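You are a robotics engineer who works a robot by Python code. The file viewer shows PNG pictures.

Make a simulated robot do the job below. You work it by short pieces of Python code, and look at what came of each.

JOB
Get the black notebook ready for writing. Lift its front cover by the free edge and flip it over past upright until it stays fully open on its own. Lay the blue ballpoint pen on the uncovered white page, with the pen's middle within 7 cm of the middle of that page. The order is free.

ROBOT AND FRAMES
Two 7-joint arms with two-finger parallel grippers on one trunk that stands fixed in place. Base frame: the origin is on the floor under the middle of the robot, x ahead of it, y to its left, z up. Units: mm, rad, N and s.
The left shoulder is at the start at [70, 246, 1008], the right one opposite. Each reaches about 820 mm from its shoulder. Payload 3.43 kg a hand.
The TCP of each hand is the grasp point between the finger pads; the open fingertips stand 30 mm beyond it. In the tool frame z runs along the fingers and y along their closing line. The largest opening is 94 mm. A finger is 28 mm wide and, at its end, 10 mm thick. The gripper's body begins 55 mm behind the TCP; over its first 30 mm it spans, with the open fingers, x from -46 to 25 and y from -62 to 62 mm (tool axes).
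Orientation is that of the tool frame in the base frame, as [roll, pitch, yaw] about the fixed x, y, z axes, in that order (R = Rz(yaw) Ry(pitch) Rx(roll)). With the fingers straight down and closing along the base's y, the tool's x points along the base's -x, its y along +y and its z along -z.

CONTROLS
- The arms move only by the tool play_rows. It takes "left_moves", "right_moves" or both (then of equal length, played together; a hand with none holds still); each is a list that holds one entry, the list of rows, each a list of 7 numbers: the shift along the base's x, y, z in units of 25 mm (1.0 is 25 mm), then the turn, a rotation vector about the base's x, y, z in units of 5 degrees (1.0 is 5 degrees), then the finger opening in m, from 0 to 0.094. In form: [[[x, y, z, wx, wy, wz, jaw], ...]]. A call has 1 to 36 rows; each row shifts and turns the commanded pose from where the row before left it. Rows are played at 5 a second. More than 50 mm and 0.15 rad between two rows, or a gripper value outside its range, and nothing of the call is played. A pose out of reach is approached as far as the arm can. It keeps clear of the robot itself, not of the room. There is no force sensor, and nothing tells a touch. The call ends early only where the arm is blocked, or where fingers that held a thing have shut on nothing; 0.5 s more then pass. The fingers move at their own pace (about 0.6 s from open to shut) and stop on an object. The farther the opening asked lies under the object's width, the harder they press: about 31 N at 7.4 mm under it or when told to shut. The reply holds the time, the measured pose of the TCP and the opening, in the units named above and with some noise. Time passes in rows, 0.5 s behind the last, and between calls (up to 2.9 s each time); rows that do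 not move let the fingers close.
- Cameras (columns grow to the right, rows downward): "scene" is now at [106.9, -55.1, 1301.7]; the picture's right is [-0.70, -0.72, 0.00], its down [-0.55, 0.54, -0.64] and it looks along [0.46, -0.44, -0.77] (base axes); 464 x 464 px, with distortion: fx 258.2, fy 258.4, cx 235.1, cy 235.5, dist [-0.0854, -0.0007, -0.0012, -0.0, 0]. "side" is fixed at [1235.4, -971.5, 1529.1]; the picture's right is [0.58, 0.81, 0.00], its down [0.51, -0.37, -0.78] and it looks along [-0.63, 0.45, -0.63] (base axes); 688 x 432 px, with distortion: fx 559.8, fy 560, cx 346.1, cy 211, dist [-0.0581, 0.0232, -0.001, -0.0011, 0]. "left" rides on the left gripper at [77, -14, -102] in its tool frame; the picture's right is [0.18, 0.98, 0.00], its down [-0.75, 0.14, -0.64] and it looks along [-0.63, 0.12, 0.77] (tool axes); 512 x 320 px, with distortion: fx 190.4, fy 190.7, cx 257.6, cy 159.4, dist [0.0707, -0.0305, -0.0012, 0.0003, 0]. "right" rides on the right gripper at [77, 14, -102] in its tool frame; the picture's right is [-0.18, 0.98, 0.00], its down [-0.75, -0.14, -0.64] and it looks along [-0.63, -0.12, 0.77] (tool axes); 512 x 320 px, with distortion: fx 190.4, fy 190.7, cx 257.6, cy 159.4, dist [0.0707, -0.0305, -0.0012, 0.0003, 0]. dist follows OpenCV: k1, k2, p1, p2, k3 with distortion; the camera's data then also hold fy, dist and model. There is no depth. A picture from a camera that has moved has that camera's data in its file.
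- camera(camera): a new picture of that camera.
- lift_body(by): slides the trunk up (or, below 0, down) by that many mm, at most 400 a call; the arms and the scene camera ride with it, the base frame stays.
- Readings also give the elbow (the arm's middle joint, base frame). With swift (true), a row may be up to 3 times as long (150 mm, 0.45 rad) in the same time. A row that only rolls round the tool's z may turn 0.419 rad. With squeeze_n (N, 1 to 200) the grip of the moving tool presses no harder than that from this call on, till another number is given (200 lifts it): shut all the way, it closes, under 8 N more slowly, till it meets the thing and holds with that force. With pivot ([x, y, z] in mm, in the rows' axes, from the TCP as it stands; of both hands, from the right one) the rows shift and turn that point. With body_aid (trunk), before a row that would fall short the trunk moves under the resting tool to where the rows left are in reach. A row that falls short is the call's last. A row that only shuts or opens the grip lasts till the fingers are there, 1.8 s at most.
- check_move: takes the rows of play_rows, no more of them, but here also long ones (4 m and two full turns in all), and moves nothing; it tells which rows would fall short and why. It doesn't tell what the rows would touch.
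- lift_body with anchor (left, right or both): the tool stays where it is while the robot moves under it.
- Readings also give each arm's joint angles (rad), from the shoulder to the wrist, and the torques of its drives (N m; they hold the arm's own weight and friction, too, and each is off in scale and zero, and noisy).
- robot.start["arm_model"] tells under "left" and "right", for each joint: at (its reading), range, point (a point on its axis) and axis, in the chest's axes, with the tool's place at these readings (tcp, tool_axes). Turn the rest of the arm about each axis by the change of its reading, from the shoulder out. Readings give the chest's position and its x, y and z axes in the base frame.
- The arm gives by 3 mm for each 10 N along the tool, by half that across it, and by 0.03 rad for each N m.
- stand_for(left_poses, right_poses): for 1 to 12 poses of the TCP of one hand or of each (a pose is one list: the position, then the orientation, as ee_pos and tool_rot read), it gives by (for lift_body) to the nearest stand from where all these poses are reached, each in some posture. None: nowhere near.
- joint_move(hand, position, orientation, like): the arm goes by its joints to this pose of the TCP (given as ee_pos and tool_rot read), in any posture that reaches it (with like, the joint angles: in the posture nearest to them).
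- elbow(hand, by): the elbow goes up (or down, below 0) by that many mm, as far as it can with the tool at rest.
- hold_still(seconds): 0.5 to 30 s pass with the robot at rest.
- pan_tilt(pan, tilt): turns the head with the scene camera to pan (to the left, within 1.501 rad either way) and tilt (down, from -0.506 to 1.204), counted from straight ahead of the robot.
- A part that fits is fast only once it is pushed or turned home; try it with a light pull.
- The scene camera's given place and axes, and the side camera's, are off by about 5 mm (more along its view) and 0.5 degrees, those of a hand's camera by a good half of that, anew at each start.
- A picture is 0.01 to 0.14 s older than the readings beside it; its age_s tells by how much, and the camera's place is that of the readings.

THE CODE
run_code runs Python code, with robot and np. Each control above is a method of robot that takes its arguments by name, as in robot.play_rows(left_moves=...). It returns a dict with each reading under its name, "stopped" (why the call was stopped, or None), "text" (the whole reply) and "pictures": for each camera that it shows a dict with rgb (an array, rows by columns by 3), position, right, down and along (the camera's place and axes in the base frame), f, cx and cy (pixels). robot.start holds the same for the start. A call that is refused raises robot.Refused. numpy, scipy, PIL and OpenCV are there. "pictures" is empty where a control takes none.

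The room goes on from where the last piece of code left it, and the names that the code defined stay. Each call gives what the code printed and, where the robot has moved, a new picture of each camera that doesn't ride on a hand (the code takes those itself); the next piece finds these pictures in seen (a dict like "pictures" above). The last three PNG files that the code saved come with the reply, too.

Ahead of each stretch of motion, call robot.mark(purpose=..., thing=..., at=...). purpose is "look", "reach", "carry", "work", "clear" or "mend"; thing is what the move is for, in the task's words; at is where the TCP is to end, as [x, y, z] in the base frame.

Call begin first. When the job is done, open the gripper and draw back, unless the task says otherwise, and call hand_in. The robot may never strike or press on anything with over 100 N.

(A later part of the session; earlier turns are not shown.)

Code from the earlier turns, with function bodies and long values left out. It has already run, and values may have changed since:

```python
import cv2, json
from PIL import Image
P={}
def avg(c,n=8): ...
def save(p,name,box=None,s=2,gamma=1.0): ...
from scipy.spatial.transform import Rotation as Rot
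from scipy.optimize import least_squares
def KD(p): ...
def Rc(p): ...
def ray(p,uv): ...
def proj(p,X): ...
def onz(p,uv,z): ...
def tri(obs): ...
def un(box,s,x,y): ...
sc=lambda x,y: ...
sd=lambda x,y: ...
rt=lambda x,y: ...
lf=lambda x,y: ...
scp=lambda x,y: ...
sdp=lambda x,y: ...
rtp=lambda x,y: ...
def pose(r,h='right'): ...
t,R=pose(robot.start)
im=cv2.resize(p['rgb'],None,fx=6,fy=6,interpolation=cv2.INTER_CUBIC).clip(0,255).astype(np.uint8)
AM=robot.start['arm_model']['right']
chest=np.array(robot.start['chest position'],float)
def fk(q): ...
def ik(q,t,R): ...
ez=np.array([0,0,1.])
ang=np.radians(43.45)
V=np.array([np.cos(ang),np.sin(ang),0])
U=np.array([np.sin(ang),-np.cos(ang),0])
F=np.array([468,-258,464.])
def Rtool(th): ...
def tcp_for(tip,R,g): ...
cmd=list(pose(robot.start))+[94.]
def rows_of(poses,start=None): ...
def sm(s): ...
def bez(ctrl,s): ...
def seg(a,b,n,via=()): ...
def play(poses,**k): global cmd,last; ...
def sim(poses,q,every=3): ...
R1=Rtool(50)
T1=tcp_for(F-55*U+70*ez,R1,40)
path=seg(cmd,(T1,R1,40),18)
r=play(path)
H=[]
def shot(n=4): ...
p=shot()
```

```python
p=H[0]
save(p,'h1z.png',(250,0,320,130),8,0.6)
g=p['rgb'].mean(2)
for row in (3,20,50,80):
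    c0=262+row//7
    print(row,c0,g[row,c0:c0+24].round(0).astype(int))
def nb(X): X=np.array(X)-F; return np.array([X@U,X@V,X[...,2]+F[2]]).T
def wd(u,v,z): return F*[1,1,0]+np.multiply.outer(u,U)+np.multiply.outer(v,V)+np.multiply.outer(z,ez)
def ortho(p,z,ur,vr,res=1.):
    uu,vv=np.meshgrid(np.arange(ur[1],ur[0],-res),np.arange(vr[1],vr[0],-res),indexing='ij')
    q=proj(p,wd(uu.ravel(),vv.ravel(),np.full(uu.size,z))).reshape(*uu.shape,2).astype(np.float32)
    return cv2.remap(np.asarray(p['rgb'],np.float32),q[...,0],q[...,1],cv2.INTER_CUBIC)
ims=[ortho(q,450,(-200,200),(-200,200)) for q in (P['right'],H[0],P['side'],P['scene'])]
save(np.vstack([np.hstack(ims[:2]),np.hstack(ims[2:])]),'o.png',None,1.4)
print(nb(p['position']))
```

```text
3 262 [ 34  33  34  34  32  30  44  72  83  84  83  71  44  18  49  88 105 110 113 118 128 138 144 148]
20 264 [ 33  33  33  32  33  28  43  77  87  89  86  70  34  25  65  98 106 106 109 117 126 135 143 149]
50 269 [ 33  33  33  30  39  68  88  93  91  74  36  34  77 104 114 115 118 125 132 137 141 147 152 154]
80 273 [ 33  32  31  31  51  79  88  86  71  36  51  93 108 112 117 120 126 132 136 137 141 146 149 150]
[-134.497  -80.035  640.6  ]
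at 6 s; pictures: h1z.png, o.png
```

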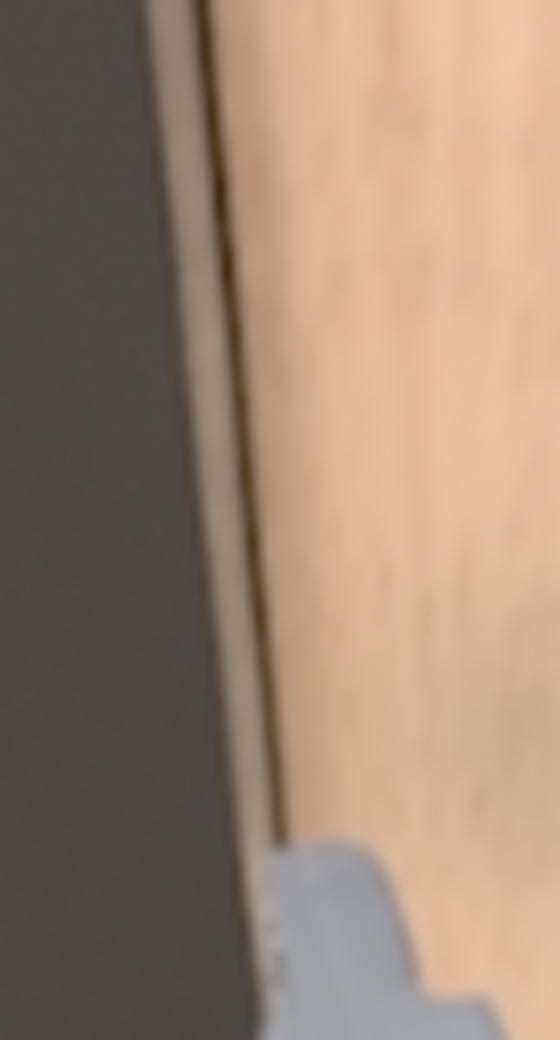

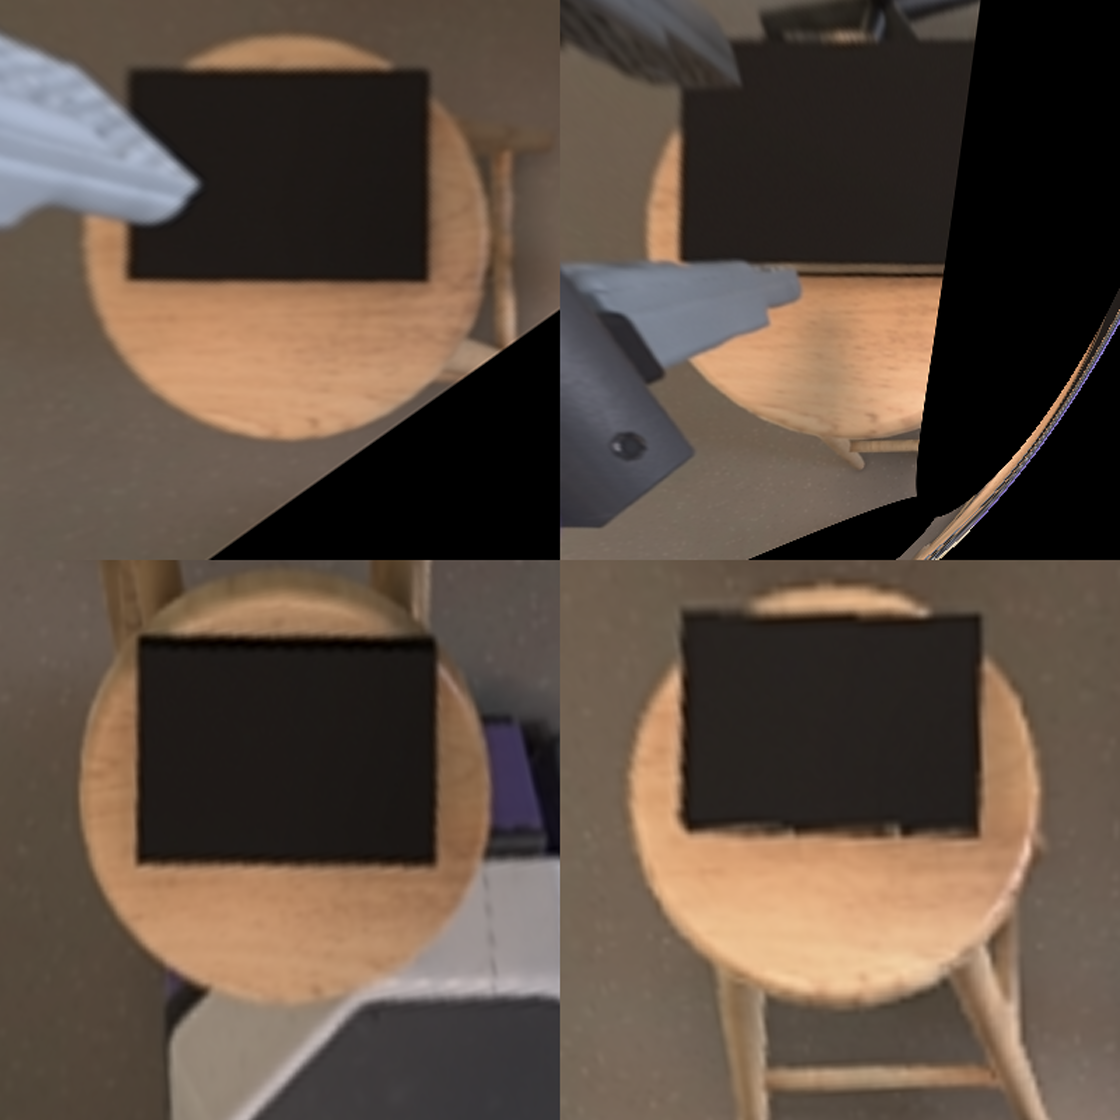

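```python
from scipy.ndimage import gaussian_filter, map_coordinates
def lin(a): return (np.asarray(a,np.float32)/255)**2.2
def hp(a,s1=2,s2=8): 
    g=np.log(a[...,1].clip(1)); return gaussian_filter(g,s1)-gaussian_filter(g,s2)
ur=(-125,10);vr=(-90,60)
A=[ortho(q,450,ur,vr,.5) for q in (P['right'],H[0],P['side'],P['scene'])]
B=[hp(a,3 if i==1 else 1,12) for i,a in enumerate(A)]
save(np.vstack([np.hstack([128+b*2500 for b in B[:2]]),np.hstack([128+b*2500 for b in B[2:]])]),'o.png',None,2)
def ix(u,v): return int((ur[1]-u)*2),int((vr[1]-v)*2)
for (u0,u1,v0,v1) in [(-20,-55,25,-62),(-50,-95,25,-55),(-20,-95,25,-55)]:
    a,b=ix(u0,v0);c,d=ix(u1,v1)
    for k in (0,2,3):
        m=cv2.matchTemplate(B[k][a-16:c+16,b-24:d+24],B[1][a:c,b:d],cv2.TM_CCOEFF_NORMED)
        i,j=np.unravel_index(m.argmax(),m.shape);print((u0,u1),k,'du',-(i-16)/2,'dv',-(j-24)/2,m.max().round(2))
def prof(p,z,us,vs):
    uu,vv=np.meshgrid(us,vs,indexing='ij');q=proj(p,wd(uu.ravel(),vv.ravel(),np.full(uu.size,z)))
    return map_coordinates(p['rgb'].mean(2),[q[:,1],q[:,0]],order=1).reshape(uu.shape).mean(1)
for n,q in [('r0',P['right']),('h0',H[0]),('side',P['side']),('scene',P['scene'])]:
    print(n,nb(q['position']))
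    for us in (np.arange(-22,22.),np.arange(128,182.)):
        print(us[0],prof(q,450,us,np.arange(-50,10.) if n!='scene' else np.arange(-90,90.)).round().astype(int))
```

```text
(-20, -55) 0 du -3.5 dv -5.0 0.11
(-20, -55) 2 du -8.0 dv 6.5 0.05
(-20, -55) 3 du -3.0 dv -0.5 0.09
(-50, -95) 0 du -5.0 dv -12.0 0.48
(-50, -95) 2 du -5.0 dv 1.5 0.14
(-50, -95) 3 du -6.0 dv -12.0 0.53
(-20, -95) 0 du -5.0 dv -12.0 0.45
(-20, -95) 2 du -7.0 dv -0.5 0.08
(-20, -95) 3 du -6.5 dv -12.0 0.52
r0 [  -9.067 -232.191 1009.1  ]
-22.0 [142 142 142 141 140 139 137 136 135 133 131 129 127 124 122 121 120 118 114 106  94  77  58  42  31  26  25  26  26  26  26  26  26  26  26  26  26  26  26
  26  26  26  26  26]
128.0 [ 27  27  27  27  27  27  27  27  27  26  26  26  26  26  26  26  25  25  26  30  38  49  63  78  92 105 115 121 126 128 130 131 132 132 133 134 135 135 135
 134 131 128 123 117 111 103  96  90  84  80  78  76  76  76]
h0 [-134.497  -80.035  640.6  ]
-22.0 [150 152 154 156 155 155 154 153 152 151 150 148 146 143 140 137 132 127 122 118 115 113 109 101  82  54  34  43  66  83  89  89  85  73  55  39  32  32  33
  33  33  33  33  33]
128.0 [33 33 34 34 34 34 33 33 33 33 33 34 34 34 33 33 33 33 34 34 34 34 34 34 34 34 34 34 34 34 34 34 34 34 34 34 34 34 34 35 38 42 48 55 61 65 68 67 64 60 55 50 46
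 43]
side [1045.74    66.424 1529.1  ]
-22.0 [127 121 111  97  82  67  54  42  34  28  25  24  24  25  25  25  26  26  26  26  26  26  26  26  26  26  26  26  26  26  26  26  26  26  26  26  26  26  26
  26  26  26  26  26]
128.0 [ 26  26  26  26  26  25  23  21  18  14  11   8   7   8  13  22  34  50  67  84  99 110 118 121 123 124 124 125 125 126 128 129 131 133 135 137 139 140 141
 141 141 139 136 131 126 121 117 112 108 104 100  96  93  91]
scene [-395.636 -122.611 1301.7  ]
-22.0 [163 162 161 160 160 159 158 157 156 156 155 154 153 152 151 150 149 148 148 148 147 144 137 128 116 103  93  83  74  66  59  52  48  44  40  37  34  33  33
  34  34  34  34  34]
128.0 [ 35  35  35  35  35  35  35  35  35  35  35  35  35  35  35  35  35  35  35  35  35  35  34  34  33  32  32  31  31  33  37  45  56  69  83  96 106 116 124
 130 133 135 136 135 132 129 125 120 115 110 106 100  94  89]
at 6 s; pictures: o.png
```

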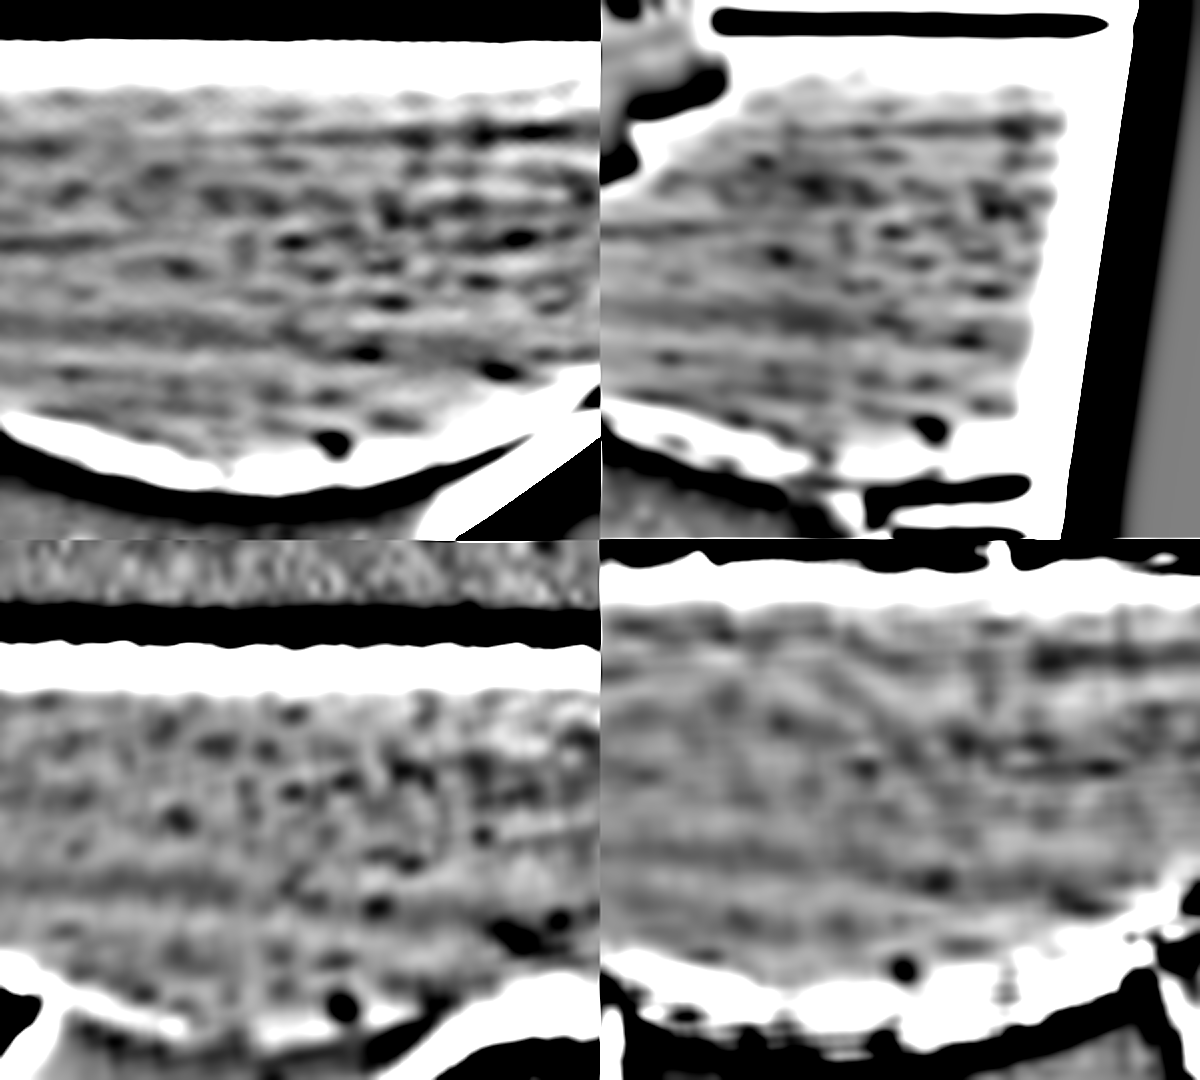

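```python
for i in range(3):
    q=robot.camera(camera='right')['pictures']['right'];print(q['position'],q['right'],q['along'])
H[0]=dict(H[0],**avg('right',6))
R2=Rtool(45);T2=tcp_for(wd(-16,0,472),R2,40)
robot.mark(purpose="reach",thing="free edge of the notebook's front cover",at=[float(a) for a in T2])
r=play(seg(cmd,(T2,R2,40),7))
```

```text
[ 317.4 -215.4  640.6] [-0.381  0.681 -0.625] [ 0.858  0.009 -0.513]
[ 317.4 -215.4  640.6] [-0.381  0.681 -0.625] [ 0.858  0.009 -0.513]
[ 317.4 -215.4  640.6] [-0.381  0.681 -0.625] [ 0.858  0.009 -0.513]
stopped None pos [ 450.  -242.4  510.1] err [-2.134 -1.149  2.745] roterr [ 0.279  0.105 -0.329] open 40.7 
elbow [353.2, -189.8, 976.1] q [1.569, -0.182, 0.129, 1.618, -1.827, -1.072, 1.826] tau [9.72, 0.17, 0.4, -0.44, -0.11, -0.38, -0.08] chest [-0.1, 0.5, 1008.0]
at 8 s; pictures: scene, side
```

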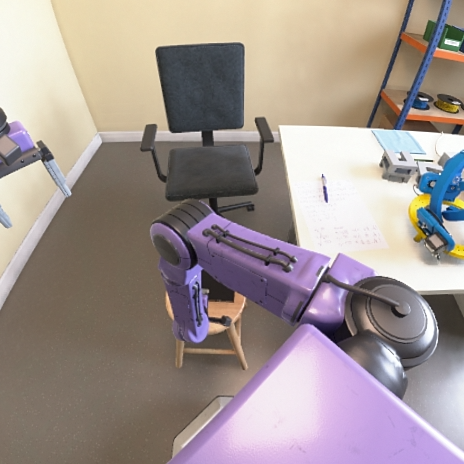

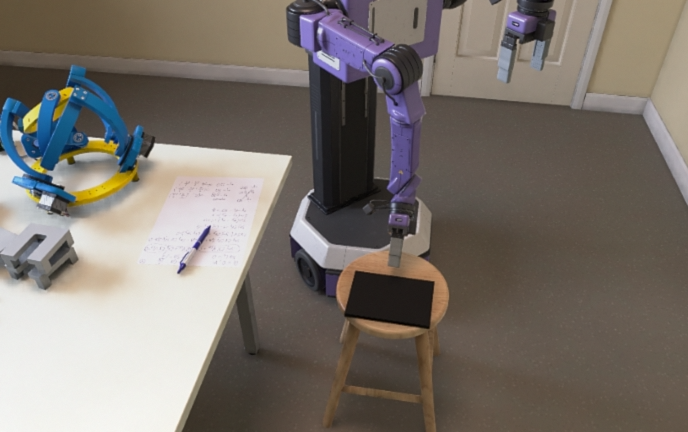

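```python
p=shot(6);save(p,'h1.png',None,2.5,0.7);save(p,'h1z.png',(200,50,340,200),7,0.6)
print({k:v for k,v in p.items() if k!='rgb'})
```

```text
{'position': array([ 337.7, -235.7,  572.5]), 'right': array([-0.342,  0.638, -0.69 ]), 'down': array([0.31 , 0.77 , 0.558]), 'along': array([ 0.887, -0.023, -0.461]), 'f': 190.4, 'cx': 257.6, 'cy': 159.4, 'fy': 190.7, 'dist': array([ 0.071, -0.03 , -0.001,  0.   ,  0.   ]), 'model': 'radial', 'age_s': 0.022, 'cmd': [array([ 452.134, -241.251,  507.355]), array([[-0.726, -0.486,  0.486],
       [-0.688,  0.513, -0.513],
       [-0.   , -0.707, -0.707]]), 40], 'meas': (array([ 450. , -242.4,  510.1]), array([[-0.73 , -0.485,  0.482],
       [-0.684,  0.52 , -0.513],
       [-0.002, -0.704, -0.71 ]]))}
at 8 s; pictures: h1.png, h1z.png
```

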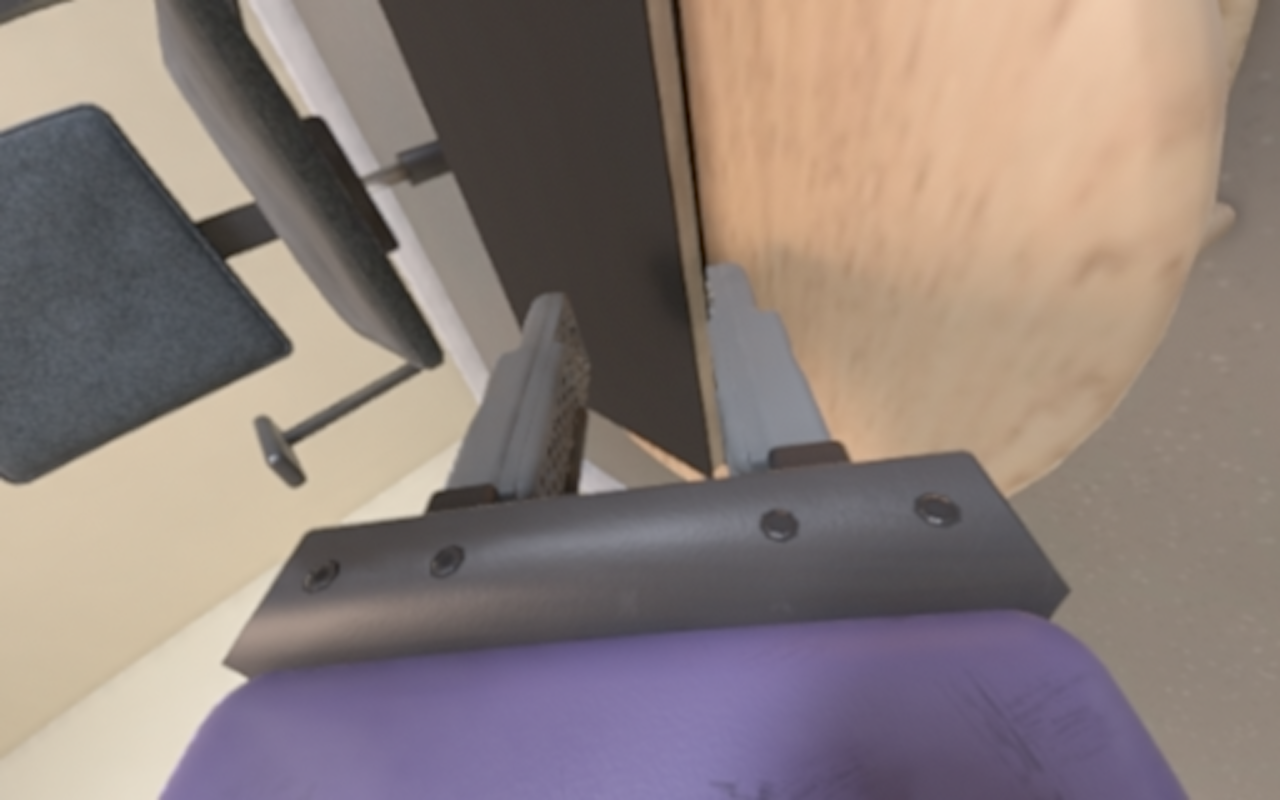

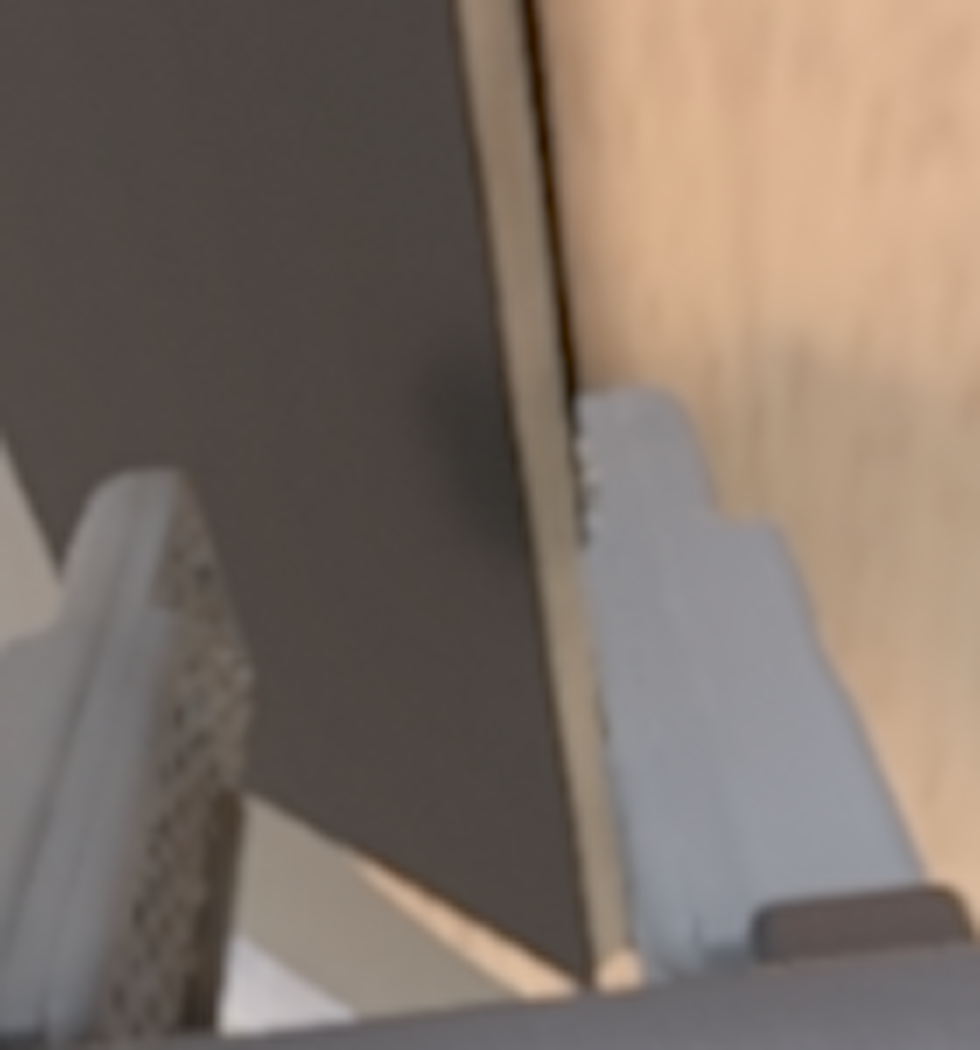

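```python
def hpm(a,m,s1,s2):
    g=np.log(a[...,1].clip(1));m=m.astype(np.float32)
    f=lambda s:gaussian_filter(g*m,s)/gaussian_filter(m,s).clip(1e-3)
    return ((f(s1)-f(s2))*m).astype(np.float32)
ur=(-125,10);vr=(-90,90);res=.5
uu,vv=np.meshgrid(np.arange(ur[1],ur[0],-res),np.arange(vr[1],vr[0],-res),indexing='ij')
disc=((uu-31)**2+(vv+4)**2<138**2)&(uu<-9)
def gmask(p):
    m=np.zeros((320,512,3),np.float32)
    cv2.fillPoly(m,[np.array([(200,2),(509,2),(509,176),(345,170),(320,120),(303,100),(200,100)])],(1,1,1))
    return ortho(dict(p,rgb=m),450,ur,vr,res)[...,0]>.9
views=[P['right'],H[0],H[1]]
M=[disc,disc&gmask(H[0]),disc&gmask(H[1])]
A=[ortho(q,450,ur,vr,res) for q in views]
def match(i,j,si,sj,s2,hw,step=16,sr=14):
    Bi=hpm(A[i],M[i],si,s2);Bj=hpm(A[j],M[j],sj,s2);out=[]
    for a in range(hw+sr,uu.shape[0]-hw-sr,step):
        for b in range(hw+sr,uu.shape[1]-hw-sr,step):
            if not M[i][a-hw:a+hw+1,b-hw:b+hw+1].all():continue
            m=cv2.matchTemplate(Bj[a-hw-sr:a+hw+sr+1,b-hw-sr:b+hw+sr+1],Bi[a-hw:a+hw+1,b-hw:b+hw+1],cv2.TM_CCOEFF_NORMED)
            y,x=np.unravel_index(m.argmax(),m.shape)
            if m.max()<.7 or not(0<y<2*sr and 0<x<2*sr):continue
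            dy=y-sr+.5*(m[y-1,x]-m[y+1,x])/(m[y-1,x]-2*m[y,x]+m[y+1,x]);dx=x-sr+.5*(m[y,x-1]-m[y,x+1])/(m[y,x-1]-2*m[y,x]+m[y,x+1])
            out.append((uu[a,b],vv[a,b],-dy*res,-dx*res,m.max()))
    return np.array(out)
m10=match(1,0,3,1,9,20);m20=match(2,0,3.3,1,9,20);m21=match(2,1,1.5,1,6,18)
for m in (m10,m20,m21):
    X=np.c_[np.ones(len(m)),m[:,0]/100,m[:,1]/100]
    f=[least_squares(lambda c:X@c-m[:,k],np.zeros(3),loss='soft_l1',f_scale=.2) for k in (2,3)]
    print(len(m),'du',f[0].x,'dv',f[1].x,'res',np.median(abs(f[0].fun)),np.median(abs(f[1].fun)))
print([nb(q['position']) for q in views])
for q in (H[0],H[1]):
    for vs in (np.arange(-60,-40.),np.arange(-30,-10.)):
        print(prof(q,450,np.arange(-2,20.,.5),vs).round().astype(int))
save(H[1],'a.png',(195,95,335,205),8,0.7); save(P['right'],'b.png',(300,85,400,190),9,0.7); save(P['right'],'c.png',(125,110,225,215),9,0.7)
```

```text
103 du [-1.77   2.171 -0.564] dv [-0.218  0.221  0.256] res 0.11232575286156665 0.14204548788226168
70 du [-2.507  1.177  0.132] dv [-1.649  1.017  0.048] res 0.08573371921816708 0.15604602329573125
76 du [-0.863 -0.982  0.157] dv [-1.444  0.86  -0.724] res 0.04228947585007041 0.09792329751797568
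[array([  -9.067, -232.191, 1009.1  ]), array([-134.497,  -80.035,  640.6  ]), array([-105.799,  -79.258,  572.5  ])]
[106 105 105 104 102 100  95  86  73  57  41  29  25  30  42  56  68  77  82  84  84  84  83  81  78  72  63  53  44  36  32  30  30  31  31  31  31  32  32
  32  32  32  32  32]
[112 110 108 106 104 101  96  90  80  67  53  40  32  31  38  48  60  69  77  81  84  85  86  85  83  79  73  64  54  45  37  32  30  29  30  30  31  31  31
  31  31  31  31  31]
[108 104 101  98  96  94  92  89  86  80  70  55  38  23  12  10  17  30  44  56  66  71  74  75  76  77  78  79  80  81  82  82  80  75  66  53  41  31  26
  26  28  29  30  30]
[107 104 100  97  94  91  88  85  82  77  69  58  44  30  19  15  21  31  44  56  65  71  74  75  75  74  74  75  75  76  76  75  73  68  61  51  41  33  28
  26  26  28  29  29]
at 8 s; pictures: a.png, b.png, c.png
```

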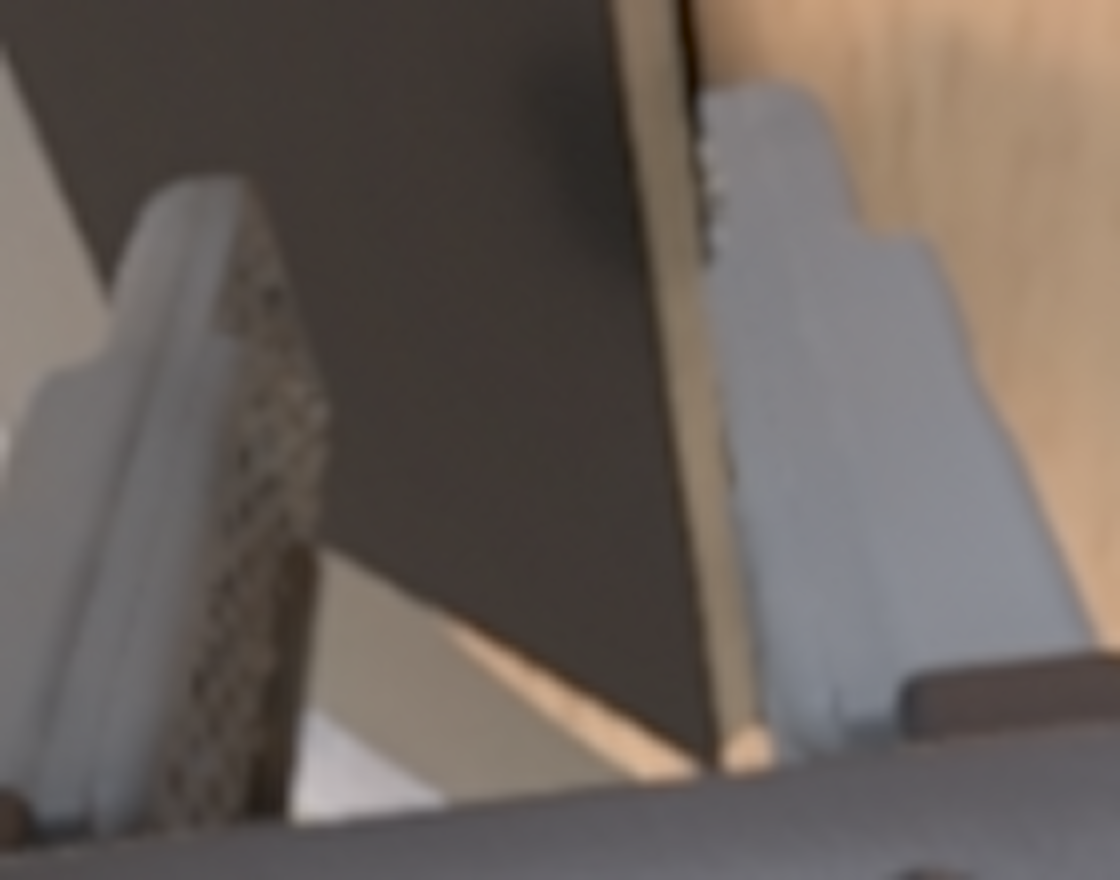

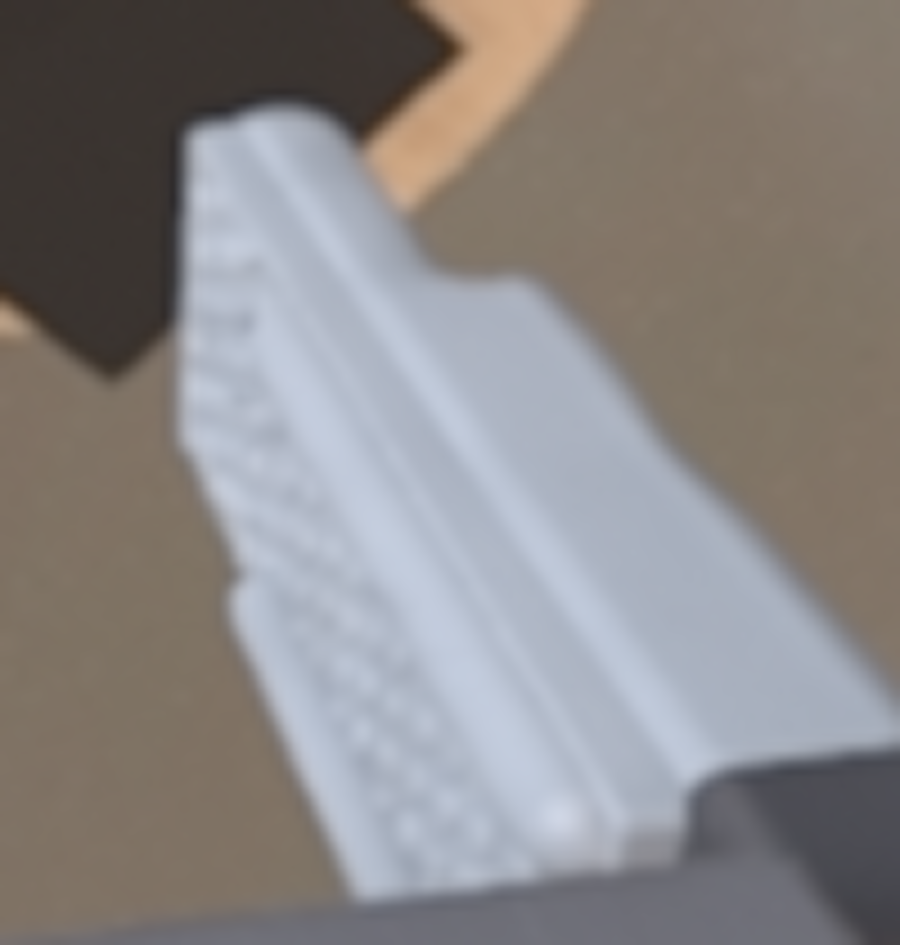

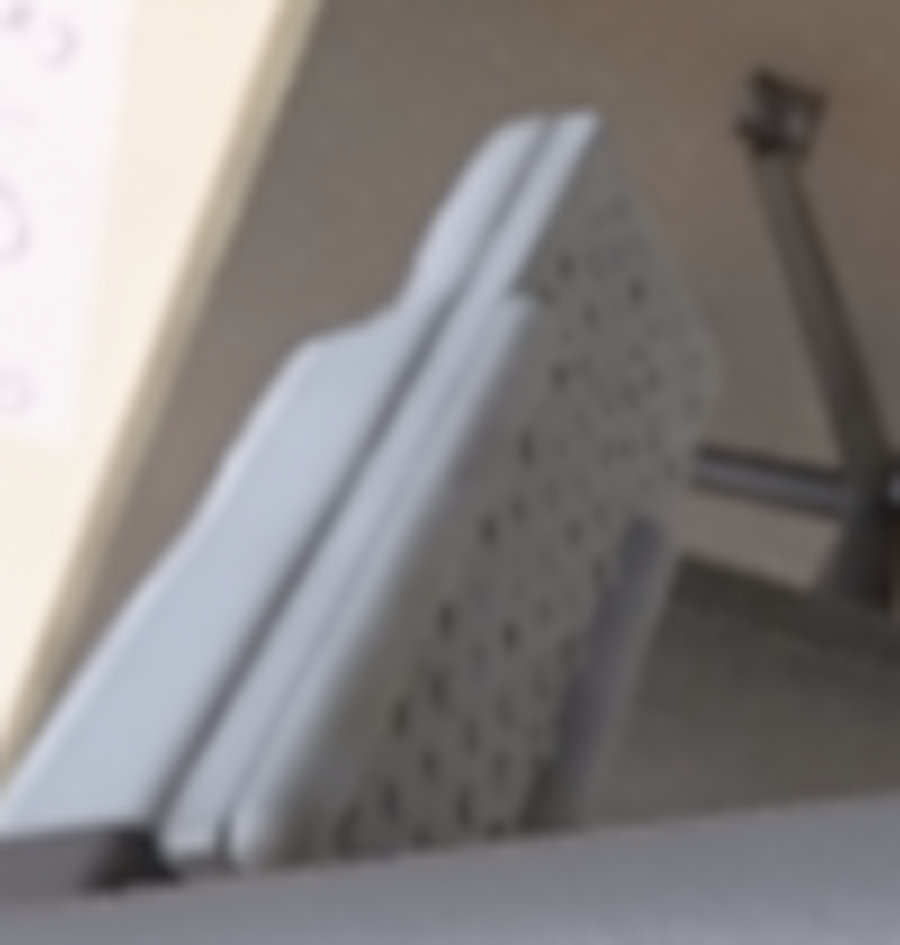

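```python
Rct=np.array([[-0.18,0.98,0],[-0.75,-0.14,-0.64],[-0.63,-0.12,0.77]])
t0,R0=pose(robot.start)
Rct=Rc(P['right'])@R0;u_,s_,vt=np.linalg.svd(Rct);Rct=u_@vt;print(Rct, Rc(H[1])@H[1]['meas'][1])
ct=np.array([77,14,-102.]);print(R0.T@(P['right']['position']-t0),H[1]['meas'][1].T@(H[1]['position']-H[1]['meas'][0]))
def adj(p,c,d=np.zeros(6)):
    R=Rc(p);u_,s_,vt=np.linalg.svd(R);R=u_@vt
    R2=Rot.from_rotvec(c[3:]+d[3:]).as_matrix()@R
    return dict(p,position=np.array(p['position'])+R.T@(c[:3]+d[:3]),right=R2[0],down=R2[1],along=R2[2])
ptool=dict(P['right'],position=ct,right=Rct[0],down=Rct[1],along=Rct[2])
fo=[(1,1,94,un((300,85),9,186,128)),(-1,1,94,un((300,85),9,178,435)),(1,-1,94,un((125,110),9,597,112)),(-1,-1,94,un((125,110),9,722,370)),
    (1,1,40.6,un((195,95),8,698,93)),(1,-1,40.6,un((195,95),8,247,177)),(-1,-1,40.6,un((195,95),8,330,410))]
def onzs(p,uv,z):
    K,D=KD(p);n=cv2.undistortPointsIter(uv.reshape(-1,1,2),K,D,None,None,(3,50,1e-9))[:,0]
    d=np.c_[n,np.ones(len(n))]@Rc(p);o=np.array(p['position']);return o+d*((z-o[2])/d[:,2])[:,None]
obs=[]
for (i,j,m,s) in [(1,0,m10,.8),(2,0,m20,.8),(2,1,m21,.4)]:
    z=np.full(len(m),450.)
    obs.append((i,j,proj(views[i],wd(m[:,0],m[:,1],z)),proj(views[j],wd(m[:,0]+m[:,2],m[:,1]+m[:,3],z)),s))
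def resid(x):
    c=x[:6];z=x[6];dl=x[7];w=x[8];ds=x[9:].reshape(-1,6)
    vs=[adj(p,c,d) for p,d in zip(views,ds)]
    r=[c[:3]/2.5,c[3:]/.005,(ds[:,:3]/.4).ravel(),(ds[:,3:]/.0015).ravel(),[(dl-1)/1,(w-14)/.7]]
    pt=adj(ptool,c)
    for sx,sy,g,uv in fo:r.append((proj(pt,[sx*w,sy*(g/2+dl),30])[0]-uv)/.6)
    for i,j,a,b,s in obs:r.append(((onzs(vs[i],a,z)-onzs(vs[j],b,z))[:,:2]/s).ravel())
    return np.concatenate(r)
x0=np.r_[np.zeros(6),450,1,14,np.zeros(18)]
f=least_squares(resid,x0,loss='soft_l1',x_scale='jac');x=f.x;sd_=np.sqrt(np.diag(np.linalg.inv(f.jac.T@f.jac)))
print(x[:9],sd_[:9]);print(x[9:].reshape(-1,6));print(f.fun[26:40]*.6)
CAL=x[:6];ZS=x[6]
p=adj(H[1],CAL,x[9:].reshape(-1,6)[2]);pt=adj(ptool,CAL)
def tool_from(p):
    R=Rc(p).T@Rc(pt);return p['position']-R@pt['position'],R
t,R=tool_from(p);print('tcp',t)
for sx in (1,-1):print('pad corner',nb(t+R@[sx*14,20.3+x[7],30]))
for v in (-50,-20):
    a=nb(onz(p,proj(H[1],wd(3.7,v,450))[0],ZS));print('foot',a)
    o,d=ray(p,proj(H[1],wd(15.6,v,450))[0]);k=(a[0]-nb(o)[0])/(d@U);print('cover under edge',nb(o+k*d))
```

```text
[[-0.184  0.983  0.001]
 [-0.754 -0.141 -0.641]
 [-0.63  -0.118  0.767]] [[-0.185  0.983 -0.001]
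 [-0.754 -0.143 -0.642]
 [-0.631 -0.118  0.767]]
[  77.607   14.314 -100.947] [  77.265   13.993 -101.903]
[  2.084  -1.035   1.991   0.008   0.005   0.003 447.145   0.875  13.975] [0.597 0.696 1.604 0.003 0.004 0.003 1.15  0.437 0.255]
[[ 0.113 -0.024  0.054  0.    -0.    -0.002]
 [-0.249  0.574 -0.33  -0.001  0.     0.001]
 [ 0.166 -1.164  0.2    0.001  0.001  0.002]]
[ 0.125  0.595 -0.08   0.266  0.472 -0.321  0.074 -0.23   0.085  0.144 -0.175 -0.579 -0.736  0.154]
tcp [ 449.654 -243.282  509.234]
pad corner [-17.313 -17.119 472.976]
pad corner [-17.175  10.881 473.059]
foot [  5.383 -48.726 447.145]
cover under edge [  5.383 -51.63  459.064]
foot [  5.361 -18.615 447.145]
cover under edge [  5.361 -24.454 459.078]
at 8 s; pictures: none, as the robot has not moved
```

```python
def tcp_for(tip,R,g): return tip-R@np.array([0,g/2+1.2,30])
def tip_of(t,R,g=40): return t+R@np.array([0,g/2+1.2,30])
print('cmd tip',nb(tip_of(*cmd)))
T3=tcp_for(wd(3.5,0,455.0),R2,40)
robot.mark(purpose="reach",thing="free edge of the notebook's front cover",at=[float(a) for a in T3])
r=play(seg(cmd,(T3,R2,40),7,via=[tcp_for(wd(-8,0,456),R2,40)]))
print('meas tip',nb(tip_of(*pose(r))))
```

```text
cmd tip [-16.849   0.    471.151]
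stopped None pos [ 464.9 -256.5  493.6] err [-1.228 -0.476  2.396] roterr [ 0.399  0.061 -0.501] open 40.7 
elbow [354.0, -203.3, 960.7] q [1.508, -0.136, 0.113, 1.52, -1.864, -1.037, 1.773] tau [10.36, -0.31, 0.78, -0.49, -0.13, -0.56, -0.14] chest [0.9, 0.8, 1007.7]
meas tip [  2.792  -1.127 457.361]
at 10 s; pictures: scene, side
```

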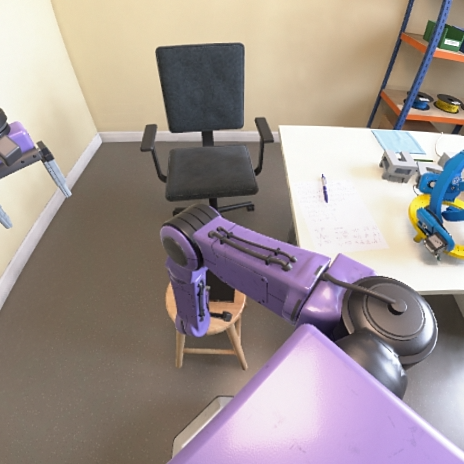

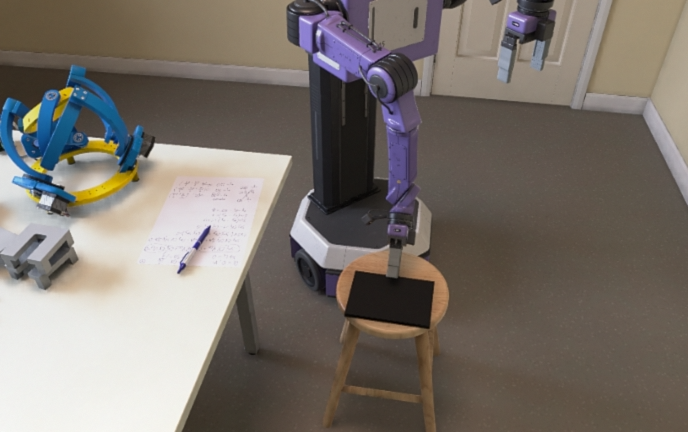

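```python
def edgecheck():
    q=shot(4);p=adj(q,CAL);t,R=tool_from(p);print('tip from cam pose',nb(tip_of(t,R)),'cmd',nb(tip_of(*cmd)),'cam',nb(p['position']))
    save(q,'h1z.png',(210,40,340,190),7,0.6)
    us=np.arange(0,30.,.5)
    for vs in (np.arange(-60,-45.),np.arange(-35,-22.)):
        print(prof(p,ZS,us,vs).round().astype(int))
    return p
p=edgecheck()
```

```text
tip from cam pose [  4.02   -2.62  456.604] cmd [  3.5  -0.  455. ] cam [-83.926 -78.581 552.367]
[108 103  99  95  91  87  83  79  73  63  48  30  15   8   7  13  27  44  59  68  73  74  75  76  77  78  79  79  80  80  80  77  69  54  38  27  23  25  27
  29  29  30  30  30  30  30  30  30  30  30  30  30  30  30  30  30  30  30  30  30]
[103  99  95  92  89  87  84  81  76  68  56  40  24  12   8  12  23  36  49  57  61  63  64  64  64  64  65  66  66  67  67  65  60  50  38  28  23  22  25
  27  28  29  29  29  29  29  29  29  29  29  29  29  29  29  29  29  29  29  29  29]
at 10 s; pictures: h1z.png
```

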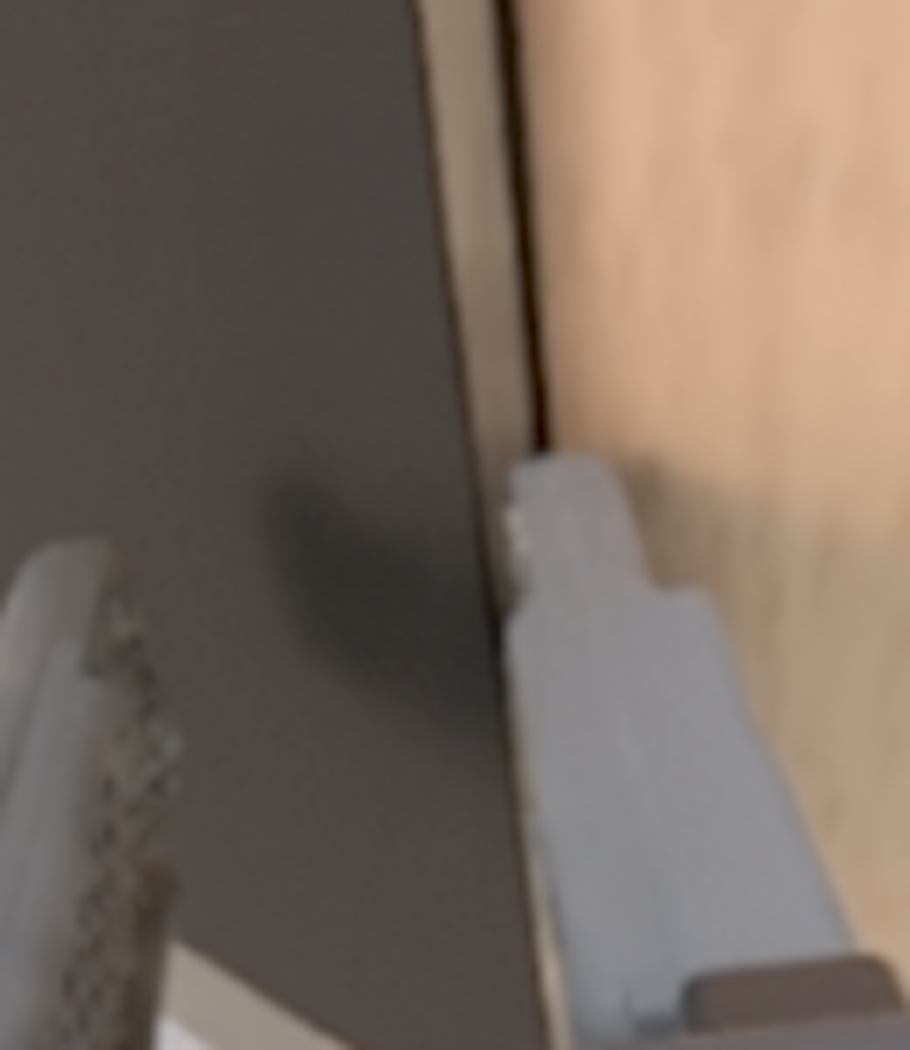

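```python
T4=tcp_for(wd(9.0,0,453.6),R2,40)
robot.mark(purpose="reach",thing="free edge of the notebook's front cover",at=[float(a) for a in T4])
r=play(seg(cmd,(T4,R2,40),4,via=[tcp_for(wd(5,0,453.6),R2,40)]))
print('meas tip',nb(tip_of(*pose(r))))
p=edgecheck()
```

```text
stopped None pos [ 468.2 -262.4  491.5] err [-1.71  -2.384  1.696] roterr [ 0.524  0.179 -0.386] open 40.2 
elbow [354.9, -208.7, 958.7] q [1.506, -0.127, 0.108, 1.511, -1.876, -1.023, 1.766] tau [10.72, 0.03, 0.24, -0.99, -0.13, -0.55, -0.08] chest [0.8, 0.9, 1007.6]
meas tip [  9.236  -2.776 455.243]
tip from cam pose [  8.083  -2.35  455.088] cmd [  9.   -0.  453.6] cam [-79.832 -78.327 550.867]
[127 125 123 120 116 111 106 101  96  91  87  83  77  68  54  36  20   9   7  10  22  38  54  65  71  74  75  77  78  80  81  81  82  82  82  78  70  54  38
  27  24  26  28  30  30  30  30  30  30  30  30  30  30  31  31  31  30  30  30  30]
[118 116 113 109 106 102  98  94  91  88  86  83  79  72  62  46  29  15   8  10  19  32  45  55  61  64  65  65  65  66  66  66  67  68  67  65  60  50  38
  28  23  23  26  28  29  30  30  30  30  30  30  30  30  30  30  30  30  30  30  30]
at 11 s; pictures: scene, side, h1z.png
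```

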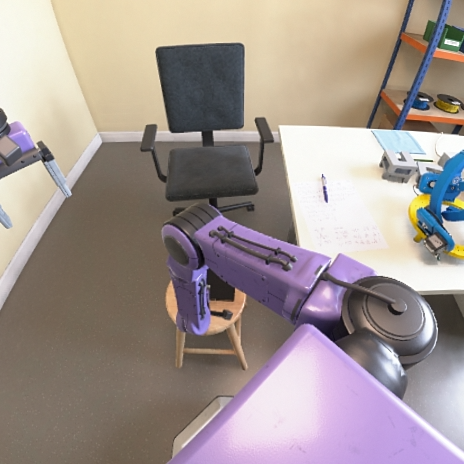

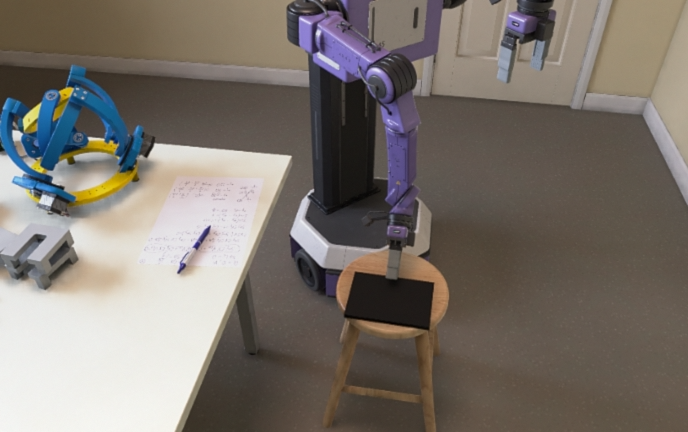

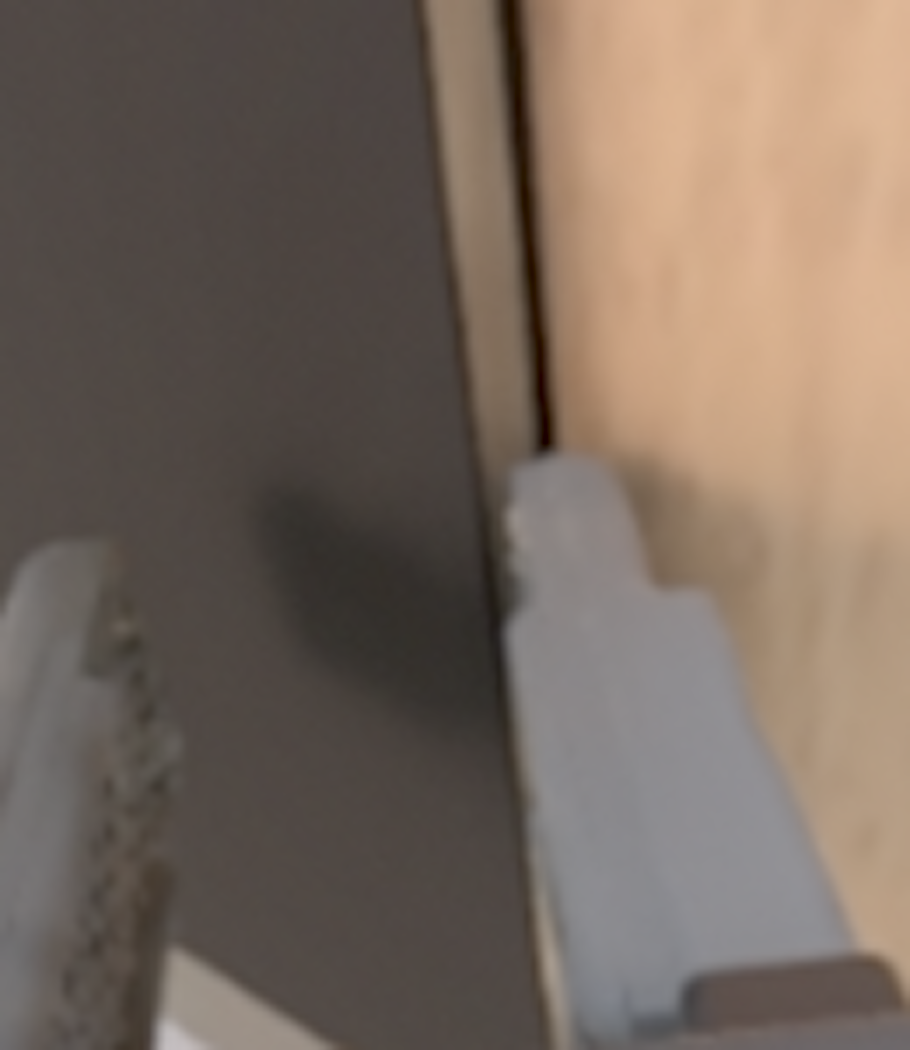

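```python
HU,HZ=155.,460.
poses=[]
dzs=np.cumsum([1,1.8,2.6,3.5,4.5,6,7,8,8,6,3])
for dz in dzs:
    h=max(0,dz-5);u=9+146-np.sqrt(146**2-h**2)+np.interp(dz,[0,1,6,25,52],[0,.7,2.2,4.5,6.5])
    poses.append((tcp_for(wd(u,0,453.6+dz),R2,40),R2,40))
robot.mark(purpose="work",thing="front cover of the black notebook",at=[float(a) for a in poses[-1][0]])
r=play(poses);print('meas tip',nb(tip_of(*pose(r))),'cmd',nb(tip_of(*cmd)))
q=shot(2);save(q,'h1.png',None,2.5,0.7);save(avg('side',2),'s.png',(320,200,470,360),6,0.7)
```

```text
stopped None pos [ 478.7 -271.   542.8] err [-0.855 -0.802  1.596] roterr [ 0.402  0.142 -0.272] open 40.6 
elbow [357.8, -207.2, 1011.5] q [1.682, -0.113, 0.108, 1.674, -1.878, -0.995, 1.756] tau [10.89, -0.04, 0.38, -0.66, -0.01, -0.54, -0.12] chest [0.9, 0.8, 1007.6]
meas tip [ 22.773  -1.092 506.555] cmd [ 23.025  -0.    505.   ]
at 14 s; pictures: scene, side, h1.png, s.png
```

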